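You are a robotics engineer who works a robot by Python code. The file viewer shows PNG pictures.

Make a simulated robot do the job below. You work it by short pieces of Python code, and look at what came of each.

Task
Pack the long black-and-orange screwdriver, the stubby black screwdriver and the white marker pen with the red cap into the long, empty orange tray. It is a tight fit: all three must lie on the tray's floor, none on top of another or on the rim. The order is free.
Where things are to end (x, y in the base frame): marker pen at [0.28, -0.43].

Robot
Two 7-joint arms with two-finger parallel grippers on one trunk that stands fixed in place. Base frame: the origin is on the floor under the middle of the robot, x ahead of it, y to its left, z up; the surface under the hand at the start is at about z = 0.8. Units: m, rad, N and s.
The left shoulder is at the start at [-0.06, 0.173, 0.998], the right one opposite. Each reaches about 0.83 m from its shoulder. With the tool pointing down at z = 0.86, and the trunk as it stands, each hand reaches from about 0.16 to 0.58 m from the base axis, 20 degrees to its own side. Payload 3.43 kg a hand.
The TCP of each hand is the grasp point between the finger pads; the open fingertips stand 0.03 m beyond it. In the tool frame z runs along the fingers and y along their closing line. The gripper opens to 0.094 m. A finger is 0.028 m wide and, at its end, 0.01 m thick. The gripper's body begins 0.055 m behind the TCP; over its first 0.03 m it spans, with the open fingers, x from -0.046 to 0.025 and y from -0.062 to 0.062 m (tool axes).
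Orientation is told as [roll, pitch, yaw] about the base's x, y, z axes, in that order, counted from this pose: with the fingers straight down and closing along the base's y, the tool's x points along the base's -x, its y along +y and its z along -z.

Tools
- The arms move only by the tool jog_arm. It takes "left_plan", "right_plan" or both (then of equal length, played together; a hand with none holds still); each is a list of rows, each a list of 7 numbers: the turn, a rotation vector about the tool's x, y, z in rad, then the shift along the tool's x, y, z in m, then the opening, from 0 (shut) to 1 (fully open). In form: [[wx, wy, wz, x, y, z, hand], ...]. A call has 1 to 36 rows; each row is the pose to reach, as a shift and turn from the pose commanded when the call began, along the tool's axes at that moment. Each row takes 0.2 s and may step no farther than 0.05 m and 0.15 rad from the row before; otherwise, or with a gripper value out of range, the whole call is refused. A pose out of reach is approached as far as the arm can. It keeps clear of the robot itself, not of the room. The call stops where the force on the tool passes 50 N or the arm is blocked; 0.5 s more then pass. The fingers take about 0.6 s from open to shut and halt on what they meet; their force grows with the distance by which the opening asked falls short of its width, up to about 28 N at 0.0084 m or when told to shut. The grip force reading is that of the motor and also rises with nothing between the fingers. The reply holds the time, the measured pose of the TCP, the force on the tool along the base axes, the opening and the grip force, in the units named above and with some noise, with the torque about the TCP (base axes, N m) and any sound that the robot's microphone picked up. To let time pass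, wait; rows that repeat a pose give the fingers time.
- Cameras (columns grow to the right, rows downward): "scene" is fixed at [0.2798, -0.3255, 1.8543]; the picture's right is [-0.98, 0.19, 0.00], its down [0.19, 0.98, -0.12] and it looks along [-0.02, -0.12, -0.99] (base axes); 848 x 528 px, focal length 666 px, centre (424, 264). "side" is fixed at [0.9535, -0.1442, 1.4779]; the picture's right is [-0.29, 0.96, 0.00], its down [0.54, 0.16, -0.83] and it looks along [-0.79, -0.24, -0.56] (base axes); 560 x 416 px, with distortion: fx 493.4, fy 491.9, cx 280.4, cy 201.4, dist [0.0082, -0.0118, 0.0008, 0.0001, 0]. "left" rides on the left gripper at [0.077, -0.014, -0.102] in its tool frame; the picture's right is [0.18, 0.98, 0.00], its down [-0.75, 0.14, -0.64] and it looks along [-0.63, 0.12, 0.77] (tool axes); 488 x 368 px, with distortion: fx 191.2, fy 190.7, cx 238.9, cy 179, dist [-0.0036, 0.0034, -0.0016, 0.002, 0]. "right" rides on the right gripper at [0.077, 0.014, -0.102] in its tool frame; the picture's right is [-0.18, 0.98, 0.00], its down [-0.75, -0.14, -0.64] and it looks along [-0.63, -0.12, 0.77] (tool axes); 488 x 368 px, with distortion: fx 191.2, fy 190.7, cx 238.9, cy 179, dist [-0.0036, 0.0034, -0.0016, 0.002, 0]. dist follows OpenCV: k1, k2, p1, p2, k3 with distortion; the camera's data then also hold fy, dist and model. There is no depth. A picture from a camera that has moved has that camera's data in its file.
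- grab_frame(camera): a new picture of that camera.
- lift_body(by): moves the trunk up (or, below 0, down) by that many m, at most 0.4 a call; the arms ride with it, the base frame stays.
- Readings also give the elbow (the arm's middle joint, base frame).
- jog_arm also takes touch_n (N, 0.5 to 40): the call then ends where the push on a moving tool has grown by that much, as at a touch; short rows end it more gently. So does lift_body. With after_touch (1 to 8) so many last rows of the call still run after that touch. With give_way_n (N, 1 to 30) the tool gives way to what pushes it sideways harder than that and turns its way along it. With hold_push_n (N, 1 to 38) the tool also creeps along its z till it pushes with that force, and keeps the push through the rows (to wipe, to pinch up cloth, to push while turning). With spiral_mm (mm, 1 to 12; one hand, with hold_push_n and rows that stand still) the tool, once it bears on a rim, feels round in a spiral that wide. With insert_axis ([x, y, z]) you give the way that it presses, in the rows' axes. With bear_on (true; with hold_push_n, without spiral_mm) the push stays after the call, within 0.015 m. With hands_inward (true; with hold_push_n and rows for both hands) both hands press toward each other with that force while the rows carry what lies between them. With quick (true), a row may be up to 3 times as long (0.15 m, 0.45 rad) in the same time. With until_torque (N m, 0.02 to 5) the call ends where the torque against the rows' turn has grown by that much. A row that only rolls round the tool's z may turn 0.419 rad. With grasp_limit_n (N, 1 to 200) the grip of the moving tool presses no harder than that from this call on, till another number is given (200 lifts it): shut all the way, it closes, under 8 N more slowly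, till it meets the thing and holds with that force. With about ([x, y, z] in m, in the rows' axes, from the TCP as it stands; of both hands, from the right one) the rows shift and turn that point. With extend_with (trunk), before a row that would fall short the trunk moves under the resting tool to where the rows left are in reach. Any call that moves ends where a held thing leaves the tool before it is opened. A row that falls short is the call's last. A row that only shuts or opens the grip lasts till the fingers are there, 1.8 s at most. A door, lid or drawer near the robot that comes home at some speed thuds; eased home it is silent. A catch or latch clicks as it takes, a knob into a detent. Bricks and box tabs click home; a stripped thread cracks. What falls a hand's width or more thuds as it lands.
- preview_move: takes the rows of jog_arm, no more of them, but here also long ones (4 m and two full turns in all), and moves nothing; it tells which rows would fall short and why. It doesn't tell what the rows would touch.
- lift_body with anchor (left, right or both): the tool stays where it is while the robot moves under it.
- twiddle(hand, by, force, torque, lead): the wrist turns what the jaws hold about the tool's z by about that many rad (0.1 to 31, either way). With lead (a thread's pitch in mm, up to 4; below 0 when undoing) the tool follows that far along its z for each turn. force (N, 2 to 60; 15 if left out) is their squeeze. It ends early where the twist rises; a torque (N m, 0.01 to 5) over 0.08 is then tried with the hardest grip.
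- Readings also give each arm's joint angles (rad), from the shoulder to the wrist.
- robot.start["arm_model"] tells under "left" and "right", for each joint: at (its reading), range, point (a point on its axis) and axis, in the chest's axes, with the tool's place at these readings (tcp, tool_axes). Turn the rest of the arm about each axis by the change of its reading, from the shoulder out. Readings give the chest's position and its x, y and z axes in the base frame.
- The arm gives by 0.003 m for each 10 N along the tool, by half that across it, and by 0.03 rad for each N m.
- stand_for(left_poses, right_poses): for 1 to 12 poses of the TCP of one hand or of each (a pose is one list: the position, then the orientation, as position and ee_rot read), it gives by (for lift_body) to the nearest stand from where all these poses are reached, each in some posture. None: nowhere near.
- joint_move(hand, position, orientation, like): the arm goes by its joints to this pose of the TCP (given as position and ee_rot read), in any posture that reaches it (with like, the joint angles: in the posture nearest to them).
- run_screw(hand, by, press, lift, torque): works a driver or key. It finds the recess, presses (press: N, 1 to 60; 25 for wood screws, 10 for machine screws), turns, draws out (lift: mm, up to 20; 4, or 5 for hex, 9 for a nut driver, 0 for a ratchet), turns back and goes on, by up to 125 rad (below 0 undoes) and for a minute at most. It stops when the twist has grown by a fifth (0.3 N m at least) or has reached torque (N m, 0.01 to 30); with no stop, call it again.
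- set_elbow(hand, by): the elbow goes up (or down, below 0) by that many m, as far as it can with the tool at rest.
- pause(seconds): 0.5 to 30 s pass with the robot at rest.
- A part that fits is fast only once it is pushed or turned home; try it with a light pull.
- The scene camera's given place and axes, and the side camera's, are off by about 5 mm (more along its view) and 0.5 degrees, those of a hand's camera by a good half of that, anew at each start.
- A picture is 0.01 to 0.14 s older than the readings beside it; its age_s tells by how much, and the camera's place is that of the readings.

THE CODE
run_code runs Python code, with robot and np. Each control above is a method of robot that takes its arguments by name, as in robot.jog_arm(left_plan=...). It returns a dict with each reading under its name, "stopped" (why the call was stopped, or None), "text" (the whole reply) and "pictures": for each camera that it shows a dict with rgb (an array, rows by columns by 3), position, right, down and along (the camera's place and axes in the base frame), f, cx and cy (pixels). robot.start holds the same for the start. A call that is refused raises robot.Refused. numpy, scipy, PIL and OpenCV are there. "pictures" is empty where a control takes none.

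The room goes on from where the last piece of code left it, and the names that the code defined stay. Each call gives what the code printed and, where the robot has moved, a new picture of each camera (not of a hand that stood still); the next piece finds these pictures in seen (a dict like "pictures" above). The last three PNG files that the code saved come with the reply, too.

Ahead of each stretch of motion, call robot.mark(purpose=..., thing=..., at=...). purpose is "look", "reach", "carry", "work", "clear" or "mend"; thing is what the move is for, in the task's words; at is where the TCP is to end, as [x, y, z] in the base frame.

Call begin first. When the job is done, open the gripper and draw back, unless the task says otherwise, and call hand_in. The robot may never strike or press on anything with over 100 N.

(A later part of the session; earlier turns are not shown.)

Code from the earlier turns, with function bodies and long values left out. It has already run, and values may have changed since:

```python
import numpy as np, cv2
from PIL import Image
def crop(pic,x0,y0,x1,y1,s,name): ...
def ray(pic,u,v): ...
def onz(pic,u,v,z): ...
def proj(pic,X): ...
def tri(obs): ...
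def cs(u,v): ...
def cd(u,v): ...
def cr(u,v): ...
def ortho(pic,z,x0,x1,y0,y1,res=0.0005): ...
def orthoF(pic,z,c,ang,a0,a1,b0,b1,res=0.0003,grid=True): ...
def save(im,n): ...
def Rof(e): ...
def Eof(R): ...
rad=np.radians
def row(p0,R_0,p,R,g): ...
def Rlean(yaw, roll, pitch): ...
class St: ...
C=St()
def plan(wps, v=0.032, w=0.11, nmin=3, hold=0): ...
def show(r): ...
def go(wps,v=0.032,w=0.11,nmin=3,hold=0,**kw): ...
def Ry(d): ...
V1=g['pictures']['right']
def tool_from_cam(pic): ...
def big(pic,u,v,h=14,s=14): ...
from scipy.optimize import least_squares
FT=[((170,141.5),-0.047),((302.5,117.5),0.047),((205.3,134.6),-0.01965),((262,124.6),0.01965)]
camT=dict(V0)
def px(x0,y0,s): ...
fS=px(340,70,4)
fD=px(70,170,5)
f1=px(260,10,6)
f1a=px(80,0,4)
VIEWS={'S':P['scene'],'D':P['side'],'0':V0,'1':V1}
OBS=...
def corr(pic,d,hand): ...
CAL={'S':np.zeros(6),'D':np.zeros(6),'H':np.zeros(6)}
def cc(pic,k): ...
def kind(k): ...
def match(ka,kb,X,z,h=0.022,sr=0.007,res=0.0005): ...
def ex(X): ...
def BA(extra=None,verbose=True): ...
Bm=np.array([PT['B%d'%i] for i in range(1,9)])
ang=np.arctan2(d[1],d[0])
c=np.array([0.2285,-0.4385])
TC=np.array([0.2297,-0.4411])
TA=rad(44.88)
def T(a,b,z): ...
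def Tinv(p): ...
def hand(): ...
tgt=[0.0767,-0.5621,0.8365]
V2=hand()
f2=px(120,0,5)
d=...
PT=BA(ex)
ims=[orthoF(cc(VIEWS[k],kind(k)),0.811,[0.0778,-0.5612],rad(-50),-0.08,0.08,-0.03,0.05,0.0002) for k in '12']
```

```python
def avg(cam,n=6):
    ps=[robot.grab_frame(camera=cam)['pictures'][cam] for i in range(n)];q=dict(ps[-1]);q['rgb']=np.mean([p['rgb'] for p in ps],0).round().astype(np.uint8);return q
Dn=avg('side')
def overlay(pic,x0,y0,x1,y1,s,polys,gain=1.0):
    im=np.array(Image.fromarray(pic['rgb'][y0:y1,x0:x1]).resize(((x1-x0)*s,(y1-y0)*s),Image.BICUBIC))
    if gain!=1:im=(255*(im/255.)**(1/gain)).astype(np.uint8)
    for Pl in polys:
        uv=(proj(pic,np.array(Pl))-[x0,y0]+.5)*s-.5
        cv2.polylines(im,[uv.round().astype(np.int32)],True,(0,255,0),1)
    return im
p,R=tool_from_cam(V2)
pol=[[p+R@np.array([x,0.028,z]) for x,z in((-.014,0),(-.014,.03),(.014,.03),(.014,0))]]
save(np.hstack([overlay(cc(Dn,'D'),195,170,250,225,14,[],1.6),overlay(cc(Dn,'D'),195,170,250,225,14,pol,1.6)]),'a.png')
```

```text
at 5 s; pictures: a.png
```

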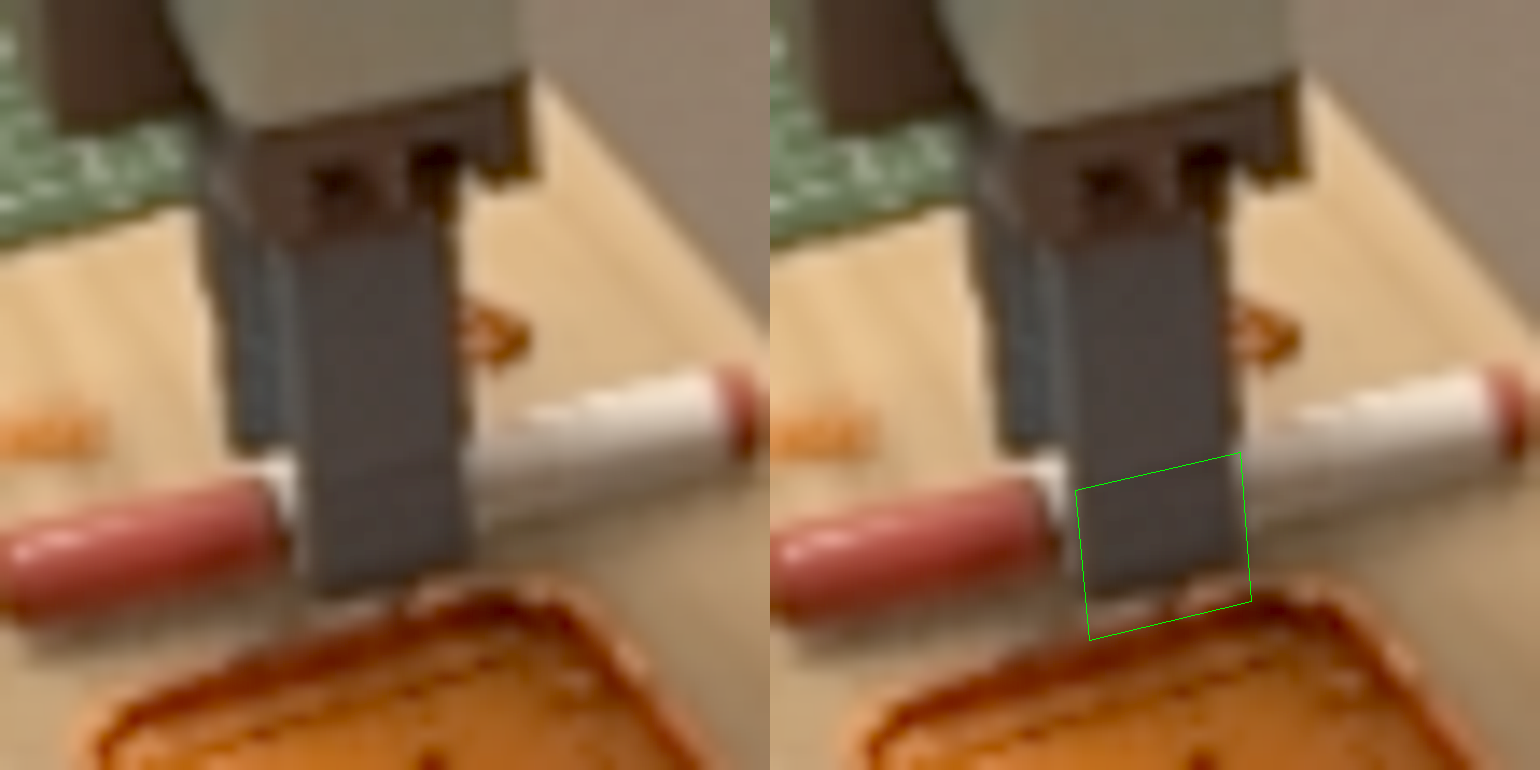

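```python
C.p=np.array([0.0775,-0.5614,0.8378])  # commanded pose, as the camera pose shows it
tgt=[0.0770,-0.5618,0.8330]
robot.mark(purpose='reach',thing='white marker pen with the red cap',at=tgt)
rows=plan([(tgt,Ry(-50),0.27)],nmin=2)
rows=rows+[rows[-1][:6]+[0.0]]
r=robot.jog_arm(right_plan=rows);show(r);C.p=np.array(tgt);C.g=0.0
V3=hand()
if 0.012<r['right_gripper_width']<0.019:
    tgt=T(0.055,-0.020,0.866)
    robot.mark(purpose='carry',thing='white marker pen with the red cap',at=list(tgt))
    r=go([([0.080,-0.559,0.868],Ry(-49),0),([0.175,-0.495,0.895],Ry(-3),0),(T(0.050,-0.020,0.880),Ry(42),0),(tgt,Ry(44.9),0)])
    V4=hand();crop(V4,100,0,400,240,5,'a.png')
```

```text
stopped None | p [0.0772, -0.5631, 0.8346] rot [  0.2  -0.2 -50. ] F [-0.4, 0.9, -0.1] T [0.0, 0.02, -0.01] w 0.0154 gf 28.3 q [0.979, 0.188, -0.267, 1.92, 0.131, 0.665, -0.475] t 6.3
  > right joints allow a turn about the tool's z of: [4.189, -2.618]
cam tcp [ 0.0767 -0.5637  0.8331] [  0.25  -0.4  -50.01] cmd [ 0.077  -0.5618  0.833 ]
stopped None | p [0.2827, -0.4159, 0.8678] rot [ 0.  -0.2 44.9] F [0.0, -0.2, 0.4] T [0.02, 0.03, 0.02] w 0.0154 gf 28.2 q [0.574, 0.192, 0.065, 1.869, -0.332, 0.799, -1.124] t 10.8
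  > right joints allow a turn about the tool's z of: [5.236, -1.92]
cam tcp [ 0.281  -0.4158  0.8681] [-0.05 -0.37 44.97] cmd [ 0.2828 -0.4165  0.866 ]
at 11 s; pictures: scene, right, side, a.png
```

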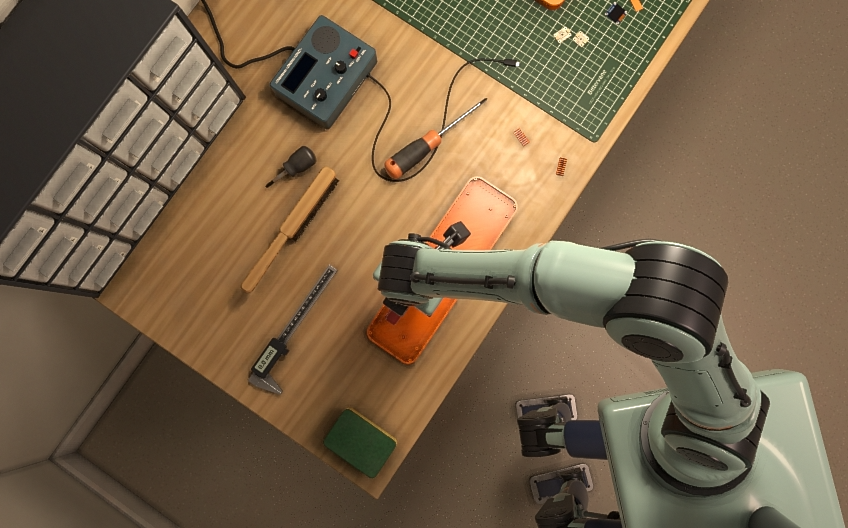

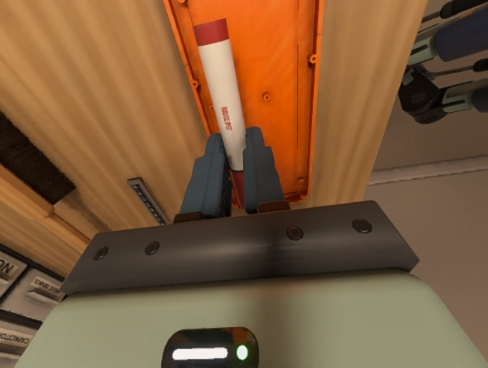

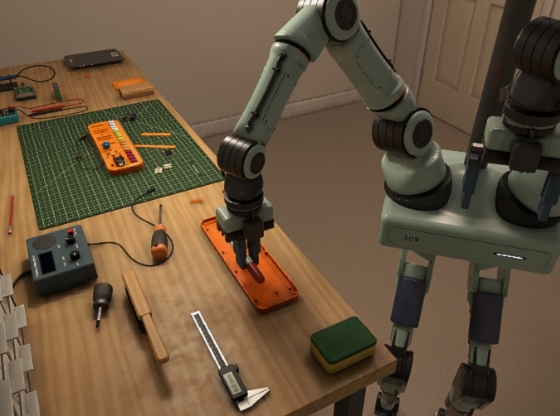

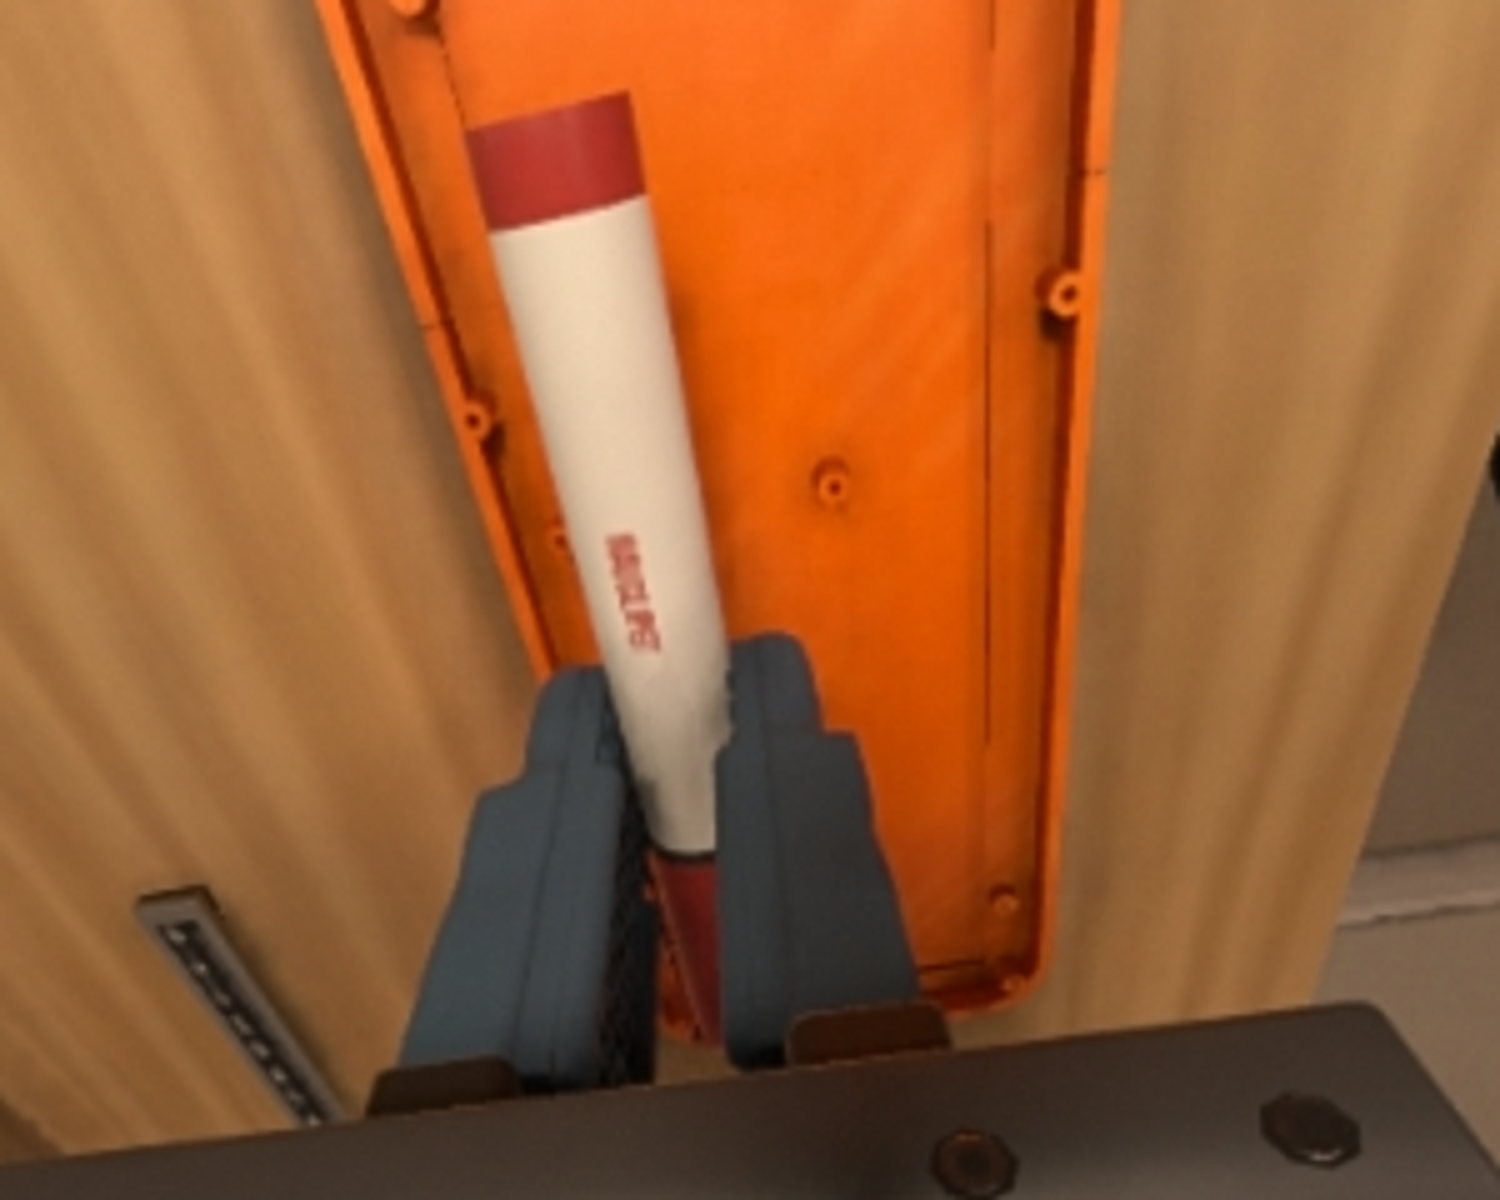

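```python
f4=px(100,0,5);VIEWS['4']=V4
OBS['B3']['4']=f4(833,486);OBS['B7']['4']=f4(563,539);OBS['B6']['4']=f4(411,-3)
OBS['W1']={'1':f1(1344,145),'4':f4(1067,294)};OBS['W2']={'1':f1(1094,698),'4':f4(475,420)}
OBS['B10']={'S':fS(306,1112),'4':f4(1005,904),'D':fD(1099,592)}
FT+= [(f4(607,664),-0.0083),(f4(727,641),0.0083)][:0]
VP={}
def BA(extra=None,verbose=True):
    names=list(OBS);hv=[k for k in VIEWS if kind(k)=='H']
    X0=[tri([(cc(VIEWS[k],kind(k)),*uv) for k,uv in OBS[n].items()])[0] for n in names]
    x0=np.r_[CAL['S'],CAL['D'],CAL['H'],0.014,0.028,0.0005,np.zeros(6*len(hv)),np.ravel(X0)];n0=21+6*len(hv)
    def cam(x):
        c={'S':x[:6],'D':x[6:12],'H':x[12:18]}
        return {k:corr(v,c[kind(k)]+(x[21+6*hv.index(k):27+6*hv.index(k)] if k in hv else 0),0) for k,v in VIEWS.items()}
    def res(x):
        X=x[n0:].reshape(-1,3);r=[];cams=cam(x)
        for k in VIEWS:
            idx=[i for i,n in enumerate(names) if k in OBS[n]]
            if idx:r+=list((proj(cams[k],X[idx])-np.array([OBS[names[i]][k] for i in idx])).ravel()/0.35)
        r+=list(x[:6]/[.004,.004,.007,.007,.007,.007])+list(x[6:12]/[.004,.004,.007,.007,.007,.007])+list(x[12:18]/[.002,.002,.004,.004,.004,.004])
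        r+=list(x[21:n0]/np.tile([.0009]*3+[.001]*3,len(hv)))
        ct=corr(camT,x[12:18],0)
        for uv,y in FT:r+=list((proj(ct,[x[18],y+np.sign(y)*x[20],x[19]])[0]-uv)/0.5)
        r+=[(x[18]-0.014)/0.001,(x[19]-0.029)/0.002,x[20]/0.001]
        if extra:r+=extra(dict(zip(names,X)))
        return np.array(r)
    s=least_squares(res,x0,x_scale=0.001);x=s.x
    CAL.update(S=x[:6],D=x[6:12],H=x[12:18]);PT=dict(zip(names,x[n0:].reshape(-1,3)))
    VP.update(cam(x))
    cov=np.sqrt(np.diag(np.linalg.inv(s.jac.T@s.jac)))
    print('cost',s.cost,len(s.fun),{k:(v*1000).round(1) for k,v in CAL.items()},x[18:21],'sd',(cov[12:21]*1000).round(1),(cov[n0:n0+3]*1000).round(1))
    for i,k in enumerate(hv):
        p,R=tool_from_cam(corr(VIEWS[k],x[21+6*i:27+6*i],0));print(k,p,Tinv(p),np.degrees(Eof(R)).round(2))
    if verbose:
        for n in names:print(n,PT[n],Tinv(PT[n]),{k:(proj(VP[k],PT[n])[0]-uv).round(1).tolist() for k,uv in OBS[n].items()})
    return PT
def ex(X):
    zs=np.array([X['B%d'%i][2] for i in range(1,11)]);zm=np.array([X[k][2] for k in ('m2','m3','m4','n0','n1','n2')])
    return list((zs-zs.mean())/0.0004)+list((zm-zm.mean())/0.0005)
PT=BA(ex)
save(np.hstack([np.array(Image.fromarray(V['rgb'][0:220,170:310]).resize((560,880),Image.BICUBIC)) for V in (V2,V3,V4)]),'a.png')
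save(np.vstack([orthoF(VP[k],PT['W1'][2],TC,TA,-0.06,0.18,-0.06,0.06,0.0002) for k in '4S']),'b.png')
```

```text
cost 39.52104648492455 233 {'S': array([ 1.2, -3. ,  6.6,  2. , -2.1, -1.4]), 'D': array([-0.5, -1. ,  3.3, -0.3, -3.1, -0.9]), 'H': array([ 2. ,  0.6,  5.8, -5.1, -0.8,  0.5])} [0.014  0.0279 0.0007] sd [0.4 1.1 1.5 2.5 2.2 2.2 0.7 1.6 0.4] [0.8 0.6 2.1]
0 [ 0.0581 -0.5256  1.0798] [-0.1812  0.0612  1.0798] [ 0.08 -0.15 -0.05]
1 [ 0.0658 -0.5562  0.9147] [-0.1974  0.0341  0.9147] [ -0.17   0.12 -50.05]
2 [ 0.0773 -0.5617  0.8377] [-0.1931  0.0221  0.8377] [  0.22  -0.24 -49.98]
4 [ 0.2815 -0.4159  0.8674] [ 0.0545 -0.0187  0.8674] [-0.05 -0.37 44.94]
B1 [ 0.1365 -0.522   0.8099] [-0.1231  0.0084  0.8099] {'S': [0.4, -0.5], '1': [0.2, 0.3], '0': [-0.1, 0.3], 'D': [-0.1, -0.2], '2': [0.1, -0.3]}
B2 [ 0.2006 -0.4586  0.8099] [-0.033   0.0081  0.8099] {'S': [0.4, -0.1], '1': [0.1, -0.1], '0': [-0.1, 0.6], 'D': [-0.1, -0.0]}
B3 [ 0.2467 -0.4121  0.8101] [0.0326 0.0085 0.8101] {'S': [-0.1, -0.7], '1': [-0.3, -0.3], 'D': [-0.1, -0.3], '4': [0.1, 0.5]}
B4 [ 0.3094 -0.3481  0.8102] [0.1221 0.0097 0.8102] {'S': [-0.1, -0.2], 'D': [0.2, 0.0]}
B5 [ 0.1673 -0.5527  0.81  ] [-0.123  -0.0351  0.81  ] {'S': [0.1, 0.1], '1': [0.2, 0.2], 'D': [0.3, -0.1], '2': [-0.2, 0.1]}
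B6 [ 0.2316 -0.4891  0.8102] [-0.0325 -0.0353  0.8102] {'S': [-0.4, -0.3], '1': [0.2, 0.0], 'D': [0.3, 0.5], '4': [0.1, -0.2]}
B7 [ 0.2773 -0.4433  0.8102] [ 0.0322 -0.0351  0.8102] {'S': [-0.0, 0.2], '1': [0.0, -0.2], 'D': [-0.0, 0.0], '4': [-0.2, -0.1]}
B8 [ 0.341  -0.3801  0.8101] [ 0.1219 -0.0353  0.8101] {'S': [0.1, 0.3], 'D': [-0.4, -0.0]}
B9 [ 0.1145 -0.5057  0.8104] [-0.1272  0.0356  0.8104] {'S': [-0.4, 0.3], '1': [-0.1, 0.2], '2': [-0.2, -0.2]}
C1 [ 0.0989 -0.5189  0.8144] [-0.1475  0.0372  0.8144] {'S': [-0.1, -0.8], '1': [0.2, -0.1], '2': [0.0, -0.2]}
comb1 [ 0.063  -0.6294  0.8031] [-0.251  -0.0158  0.8031] {'S': [-0.2, 0.2], 'D': [-0.3, -0.2], '0': [0.0, -0.2]}
comb2 [ 0.0104 -0.5682  0.8044] [-0.2451  0.0647  0.8044] {'S': [0.1, 0.8], 'D': [0.1, 0.5], '0': [-0.1, 0.1], '1': [-0.2, -0.2], '2': [-0.1, 0.4]}
tip [ 0.1066 -0.7012  0.8066] [-0.2708 -0.0975  0.8066] {'S': [-0.2, 0.2], 'D': [0.0, 0.2], '0': [0.1, -0.1], '1': [-0.3, 0.3]}
m0 [-0.0451 -0.7879  0.8049] [-0.4395 -0.0518  0.8049] {'0': [-0.1, -0.0], '1': [0.2, -0.1], 'S': [0.1, 0.0], 'D': [-0.1, -0.2]}
m1 [ 0.0446 -0.7525  0.8055] [-0.3509 -0.09    0.8055] {'0': [0.1, -0.0], 'S': [0.0, -0.1]}
m2 [-0.03   -0.6437  0.8036] [-0.327   0.0397  0.8036] {'0': [0.1, 0.0], '1': [-0.1, 0.1]}
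m3 [ 0.0001 -0.6738  0.8036] [-0.3269 -0.0029  0.8036] {'0': [0.1, 0.1], '1': [-0.1, 0.0]}
m4 [-0.0302 -0.7188  0.8038] [-0.3801 -0.0134  0.8038] {'0': [-0.1, -0.1], '1': [0.1, -0.0]}
m5 [ 0.0597 -0.8184  0.8038] [-0.3867 -0.1474  0.8038] {'0': [0.1, -0.0], 'S': [0.0, -0.1], 'D': [-0.0, -0.0]}
txt [ 0.0578 -0.5404  0.8202] [-0.1919  0.0509  0.8202] {'1': [-0.2, -0.1], '2': [0.1, 0.1]}
n0 [-0.0297 -0.6438  0.8037] [-0.3269  0.0394  0.8037] {'1': [0.1, 0.0], '0': [0.0, -0.2], '2': [0.0, 0.1]}
n1 [-0.0296 -0.6984  0.8038] [-0.3652  0.0007  0.8038] {'1': [0.1, 0.0], '0': [-0.1, 0.0], '2': [-0.0, -0.1]}
n2 [-0.0597 -0.6587  0.8037] [-0.3586  0.05    0.8037] {'1': [-0.0, -0.1], '2': [0.0, 0.1]}
n3 [-0.0443 -0.7869  0.8061] [-0.4381 -0.0517  0.8061] {'1': [0.1, -0.0], '0': [0.0, -0.2], '2': [0.1, 0.1]}
W1 [ 0.209  -0.4038  0.815 ] [0.0117 0.041  0.815 ] {'1': [0.0, -0.0], '4': [-0.0, -0.0]}
W2 [ 0.2679 -0.4624  0.8139] [ 0.0121 -0.042   0.8139] {'1': [-0.1, 0.3], '4': [0.2, 0.1]}
B10 [ 0.2923 -0.3278  0.8104] [0.1243 0.0361 0.8104] {'S': [0.2, 0.5], '4': [-0.4, -0.3], 'D': [0.0, -0.2]}
at 11 s; pictures: a.png, b.png
```

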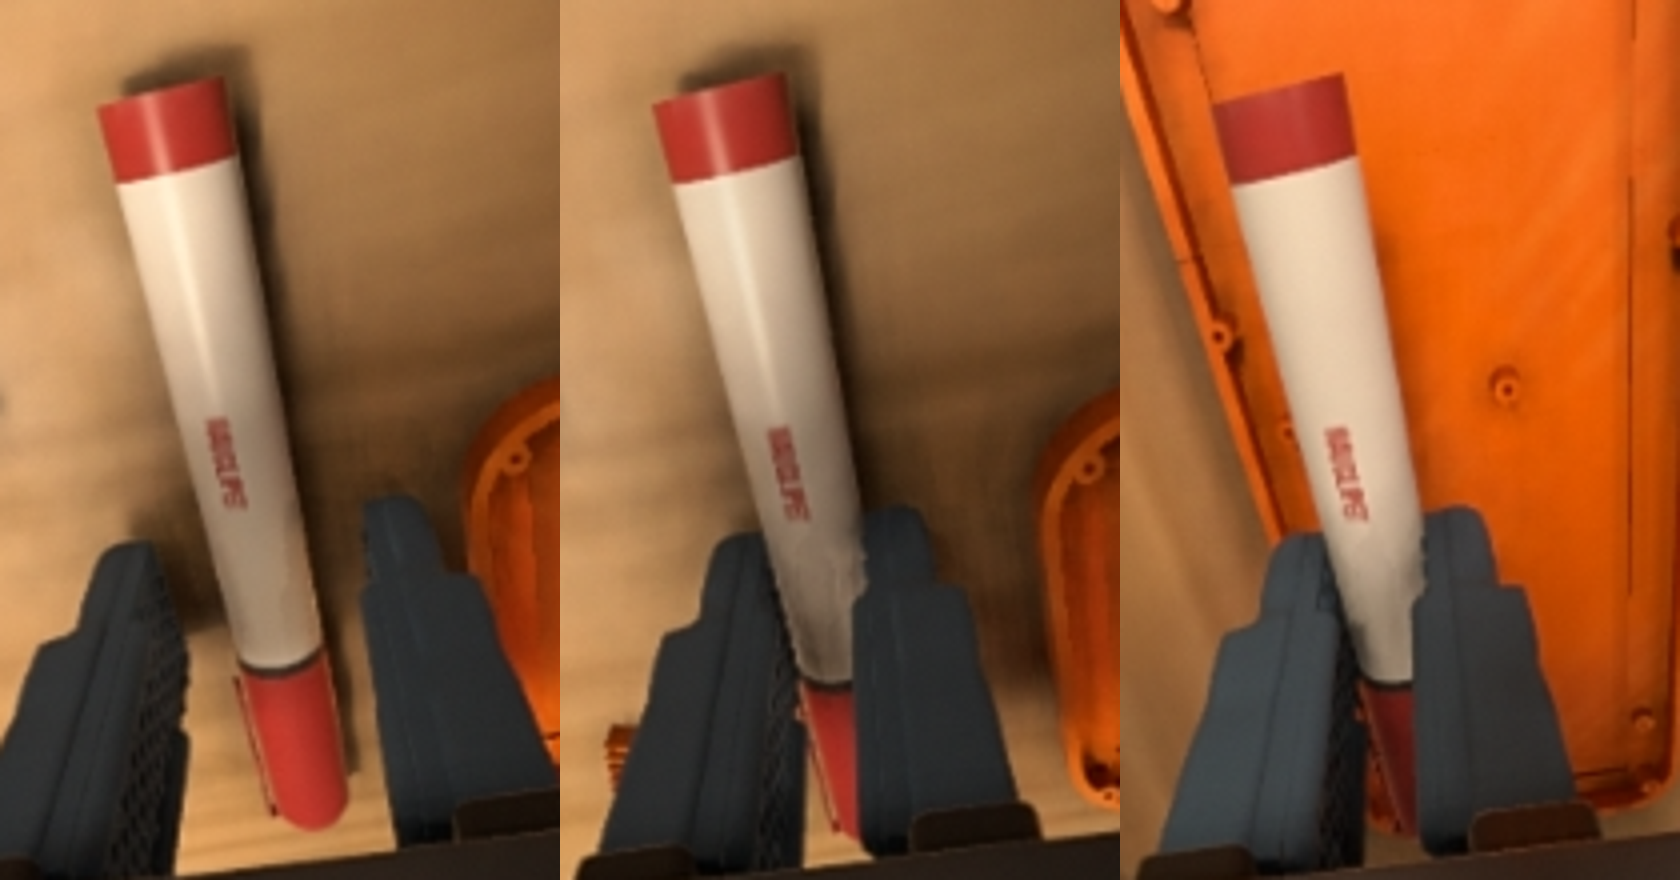

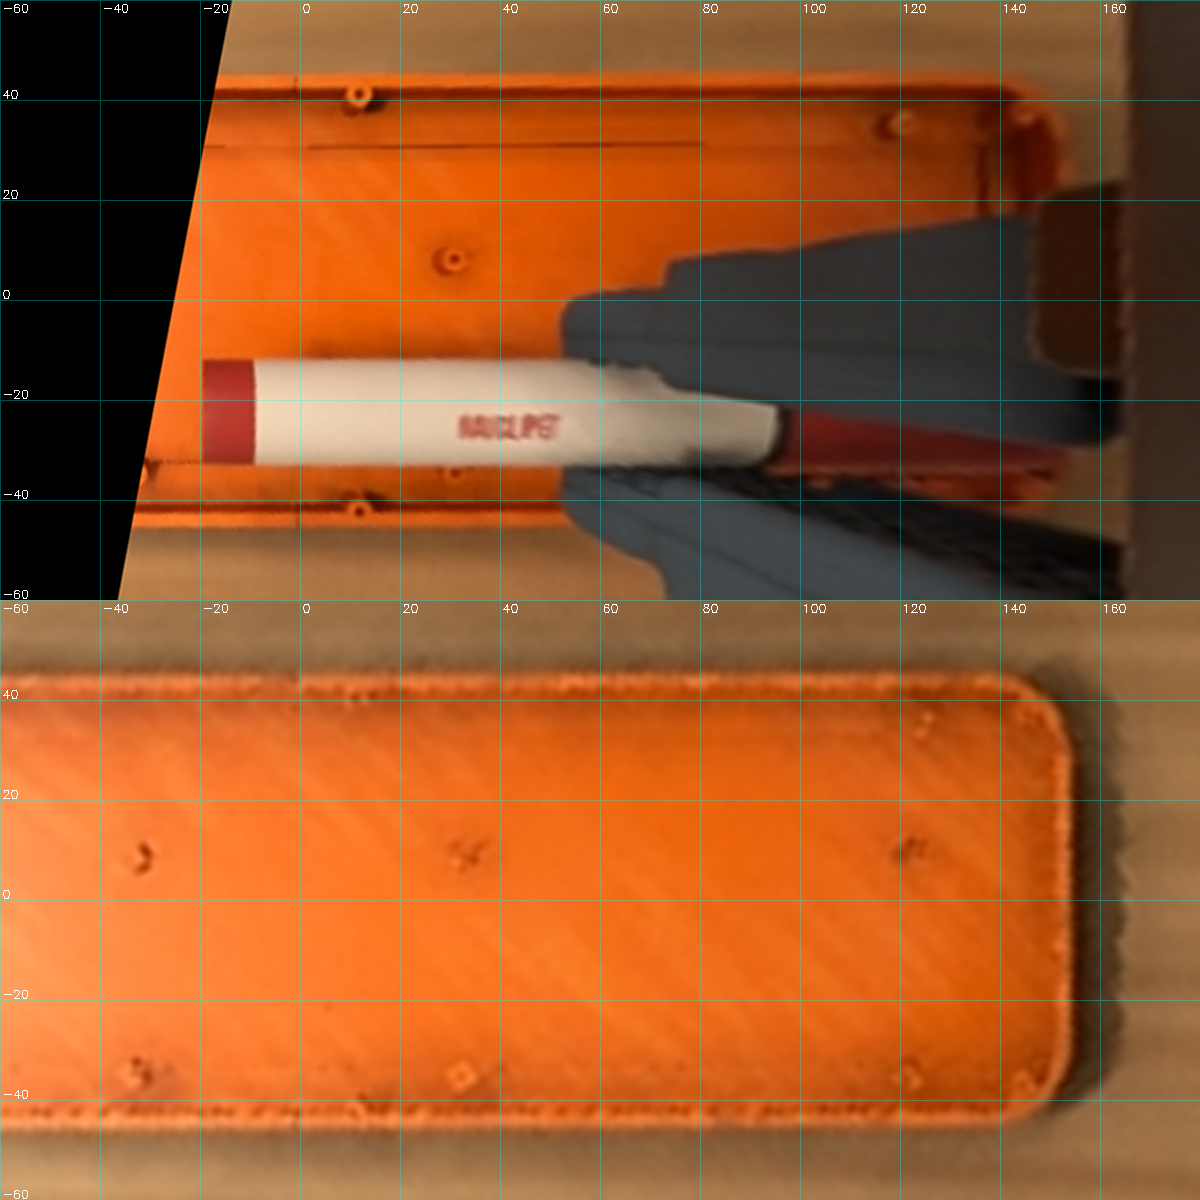

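```python
tgt=T(0.053,-0.0218,0.832)
robot.mark(purpose='carry',thing='white marker pen with the red cap',at=list(T(0.053,-0.0218,0.835)))
r=go([(T(0.053,-0.0218,0.848),Ry(44.9),0),(tgt,Ry(44.9),0)],v=0.005,touch_n=2.5)
V5=hand();print(Tinv(r['right_position']),Tinv(tool_from_cam(V5)[0]));crop(V5,100,0,400,240,5,'a.png')
```

```text
stopped stopped in row 9 (right hand): the force on the tool changed by as much as was asked; the commanded pose now lies on the row's line, as far along as the tool got | p [0.2826, -0.4199, 0.838] rot [-0.1 -0.1 44.9] F [0.9, -0.2, 1.0] T [-0.04, 0.03, -0.01] w 0.0154 gf 27.7 q [0.583, 0.255, 0.049, 1.88, -0.351, 0.724, -1.117] t 13.2
  > right joints allow a turn about the tool's z of: [5.236, -2.094]
  > stopped in row 9 (right hand): the force on the tool changed by as much as was asked; the commanded pose now lies on the row's line, as far along as the tool got
cam tcp [ 0.2819 -0.4191  0.8371] [-0.06 -0.2  44.95] cmd [ 0.2826 -0.4199  0.838 ]
[ 0.0524 -0.0223  0.838 ] [ 0.0525 -0.0213  0.8371]
at 13 s; pictures: scene, right, side, a.png
```

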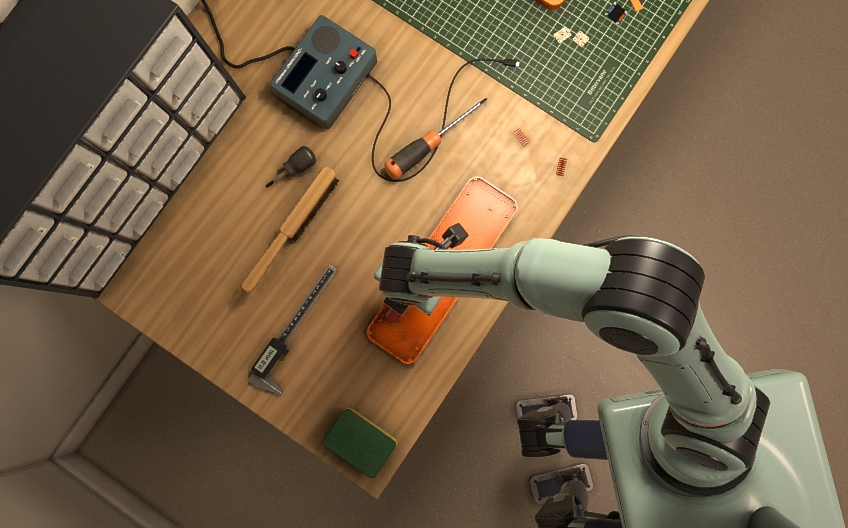

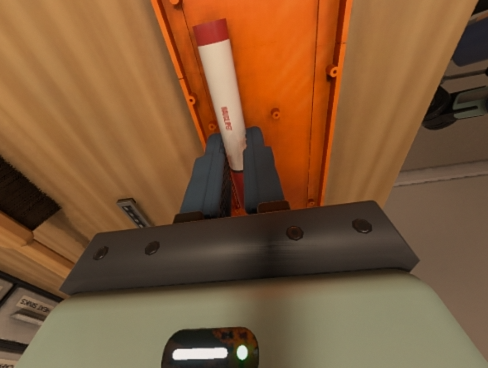

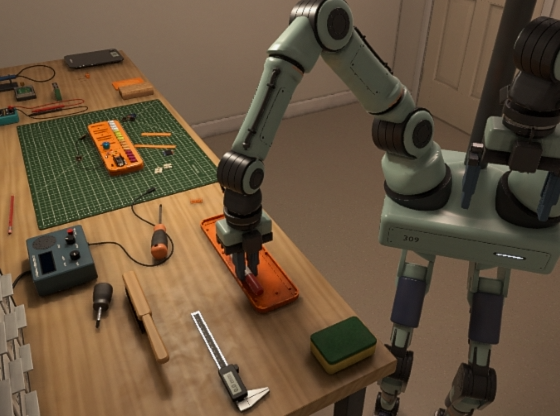

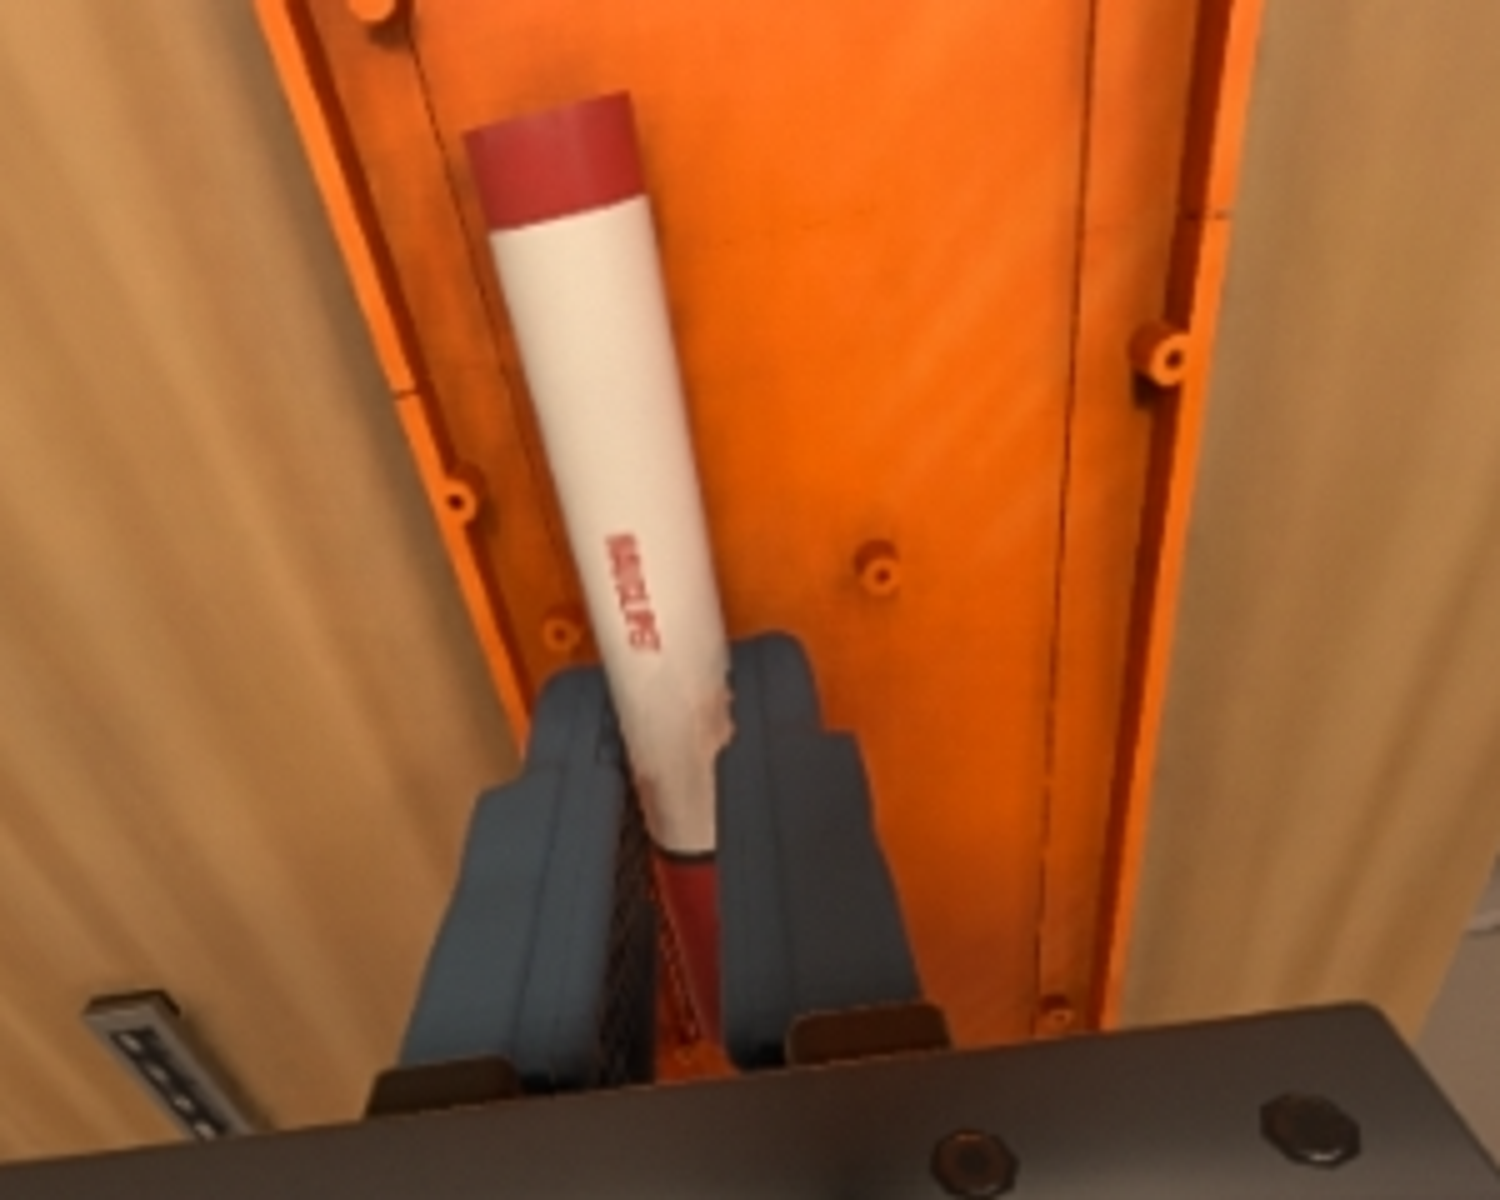

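```python
f5=px(100,0,5);VIEWS['5']=V5
OBS['B3']['5']=f5(882,575);OBS['B7']['5']=f5(561,634);OBS['W1']['5']=f5(1174,358);OBS['W2']['5']=f5(456,501);OBS['B10']['5']=f5(1058,1016)
OBS['hole']={'S':fS(211,372),'D':fD(430,377)}
PT=BA(ex,False);print(PT['hole'],PT['tip'],PT['W1'],PT['W2'],PT['B3'])
Sn=cc(avg('scene'),'S');Dn=cc(avg('side'),'D')
cL=[0.24,-0.635]
save(np.vstack([orthoF(p,z,cL,rad(25.6),-0.16,0.08,-0.05,0.05,0.0002) for p,z in((Sn,0.818),(Sn,0.803),(VP['0'],0.818))]),'a.png')
```

```text
cost 41.00885145605636 253 {'S': array([ 1.3, -3.2,  7.1,  1.9, -2.1, -1.5]), 'D': array([-0.6, -1.3,  3.9, -0.3, -3. , -1.1]), 'H': array([ 2. ,  0.5,  5.7, -5.5, -0.5,  0.8])} [0.014  0.0279 0.0008] sd [0.4 1.1 1.5 2.5 2.2 2.1 0.7 1.6 0.4] [0.7 0.5 2. ]
0 [ 0.0581 -0.5256  1.0799] [-0.1812  0.0612  1.0799] [ 0.07 -0.15 -0.05]
1 [ 0.0658 -0.5561  0.9148] [-0.1973  0.0342  0.9148] [ -0.16   0.12 -50.05]
2 [ 0.0773 -0.5617  0.8379] [-0.1931  0.022   0.8379] [  0.22  -0.24 -49.98]
4 [ 0.2814 -0.4159  0.8677] [ 0.0545 -0.0186  0.8677] [-0.05 -0.36 44.94]
5 [ 0.2819 -0.4191  0.8365] [ 0.0525 -0.0213  0.8365] [-0.06 -0.2  44.94]
[ 0.2754 -0.6172  0.8343] [ 0.1066 -0.701   0.8069] [ 0.209  -0.4038  0.8153] [ 0.2677 -0.4624  0.8144] [ 0.2465 -0.4121  0.8105]
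at 13 s; pictures: a.png
```

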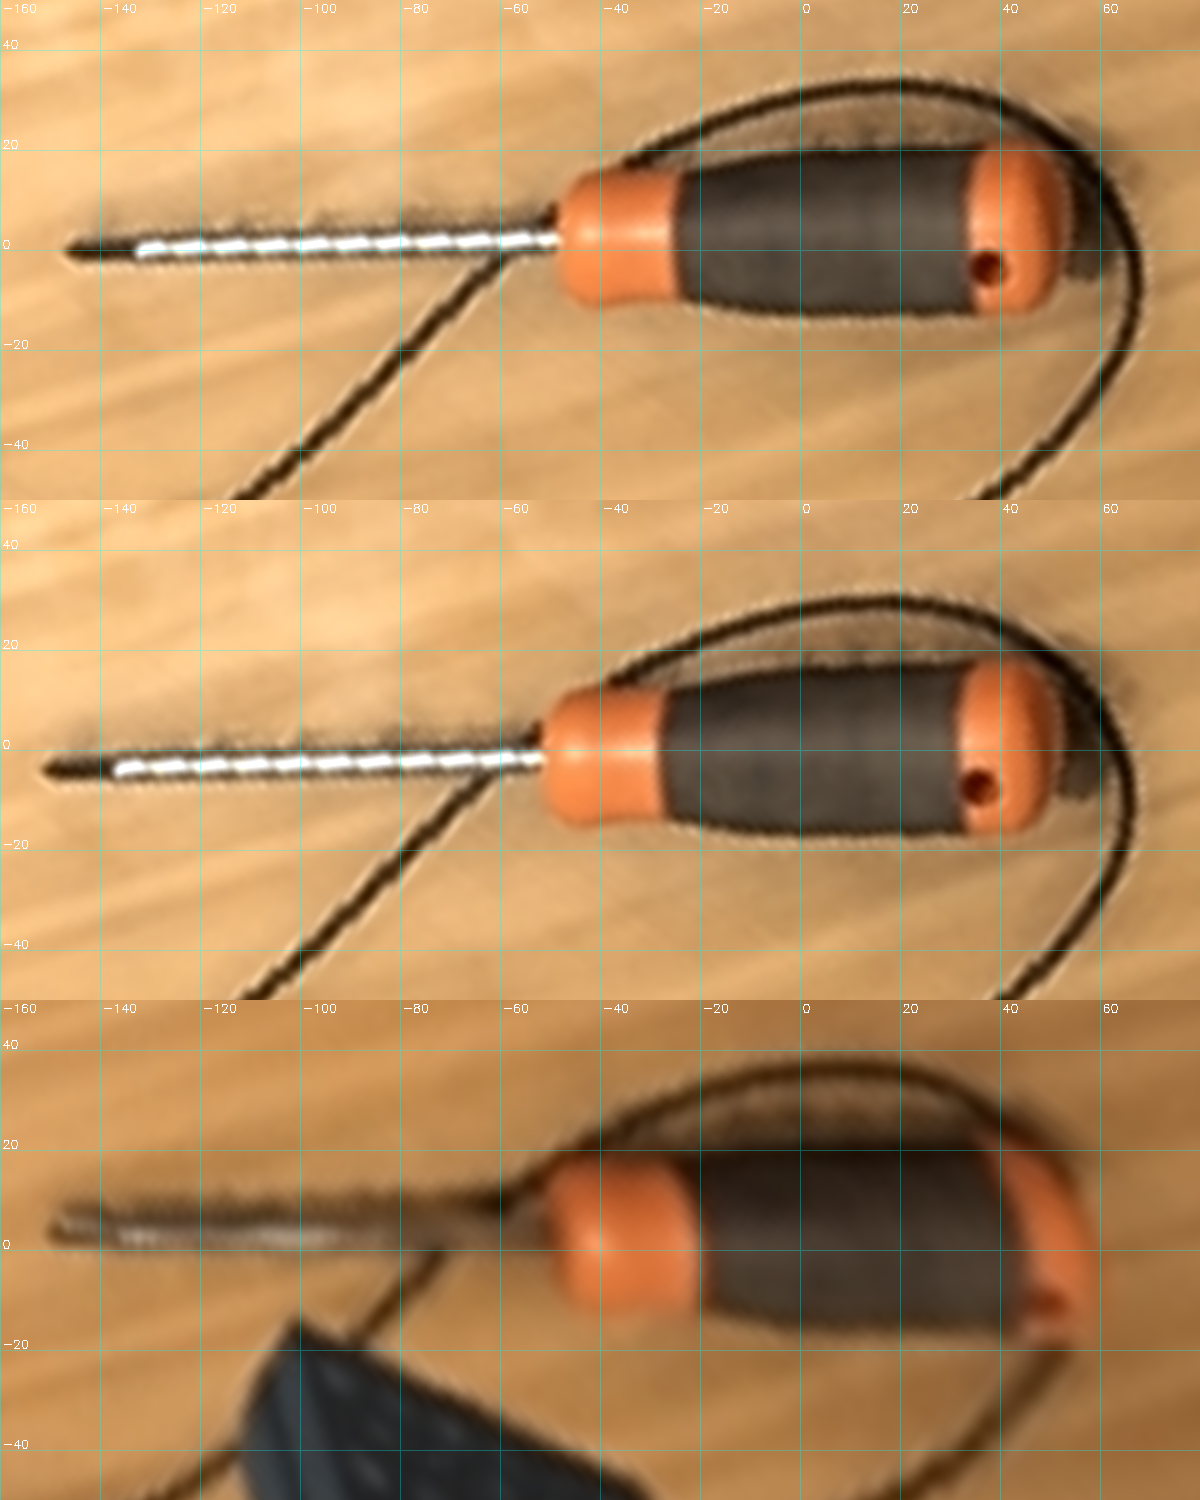

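```python
C.p=T(0.053,-0.0218,0.8362);C.R=Ry(44.9)
robot.mark(purpose='clear',thing='white marker pen with the red cap',at=list(T(0.053,-0.0208,0.862)))
def rw(p,R,g):return [float(x) for x in row(C.p,C.R,p,R,g)]
rows=[rw(T(0.053,-0.0213,0.8362),C.R,0.19),rw(T(0.053,-0.0208,0.8364),C.R,0.235),rw(T(0.053,-0.0208,0.838),C.R,0.235),rw(T(0.053,-0.0208,0.847),C.R,0.235),rw(T(0.053,-0.0208,0.866),C.R,0.235)]
e1=np.array([np.cos(rad(25.6)),np.sin(rad(25.6))]);e2=np.array([-e1[1],e1[0]])
gL=np.array([*(np.array(cL)+0.005*e1+0.0033*e2),0.841]);print(gL)
r=robot.jog_arm(right_plan=rows);show(r);C.p=T(0.053,-0.0208,0.866);C.g=0.235
V6=hand()
robot.mark(purpose='reach',thing='long black-and-orange screwdriver',at=list(gL))
r=go([([0.272,-0.475,0.900],Ry(40),0.45),([0.247,-0.610,0.900],Ry(29),0.55),(gL+[0,0,0.028],Ry(27.5),0.55),(gL+[0,0,0.001],Ry(27.5),0.55)],v=0.028)
V7=hand();crop(V6,100,0,400,240,4,'a.png');crop(V7,100,0,400,240,4,'b.png')
```

```text
[ 0.2431 -0.6299  0.841 ]
stopped None | p [0.2806, -0.4199, 0.868] rot [-0.1 -0.1 44.9] F [0.0, 0.0, -0.1] T [-0.01, 0.04, 0.02] w 0.0217 gf 0.0 q [0.574, 0.195, 0.059, 1.862, -0.328, 0.801, -1.133] t 14.9
  > right joints allow a turn about the tool's z of: [5.236, -1.92]
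cam tcp [ 0.2804 -0.419   0.8675] [-0.07 -0.32 44.87] cmd [ 0.2819 -0.4184  0.866 ]
stopped None | p [0.2425, -0.6302, 0.8453] rot [-0.3 -0.5 27.8] F [0.5, 0.5, 0.4] T [0.03, 0.01, -0.03] w 0.0521 gf 0.0 q [0.904, 0.524, -0.058, 1.216, -0.051, 1.03, -1.442] t 18.0
  > right joints allow a turn about the tool's z of: [4.887, -1.745]
cam tcp [ 0.243  -0.6305  0.8446] [-0.18 -0.52 27.8 ] cmd [ 0.2431 -0.6299  0.842 ]
at 18 s; pictures: scene, right, side, a.png, b.png
```

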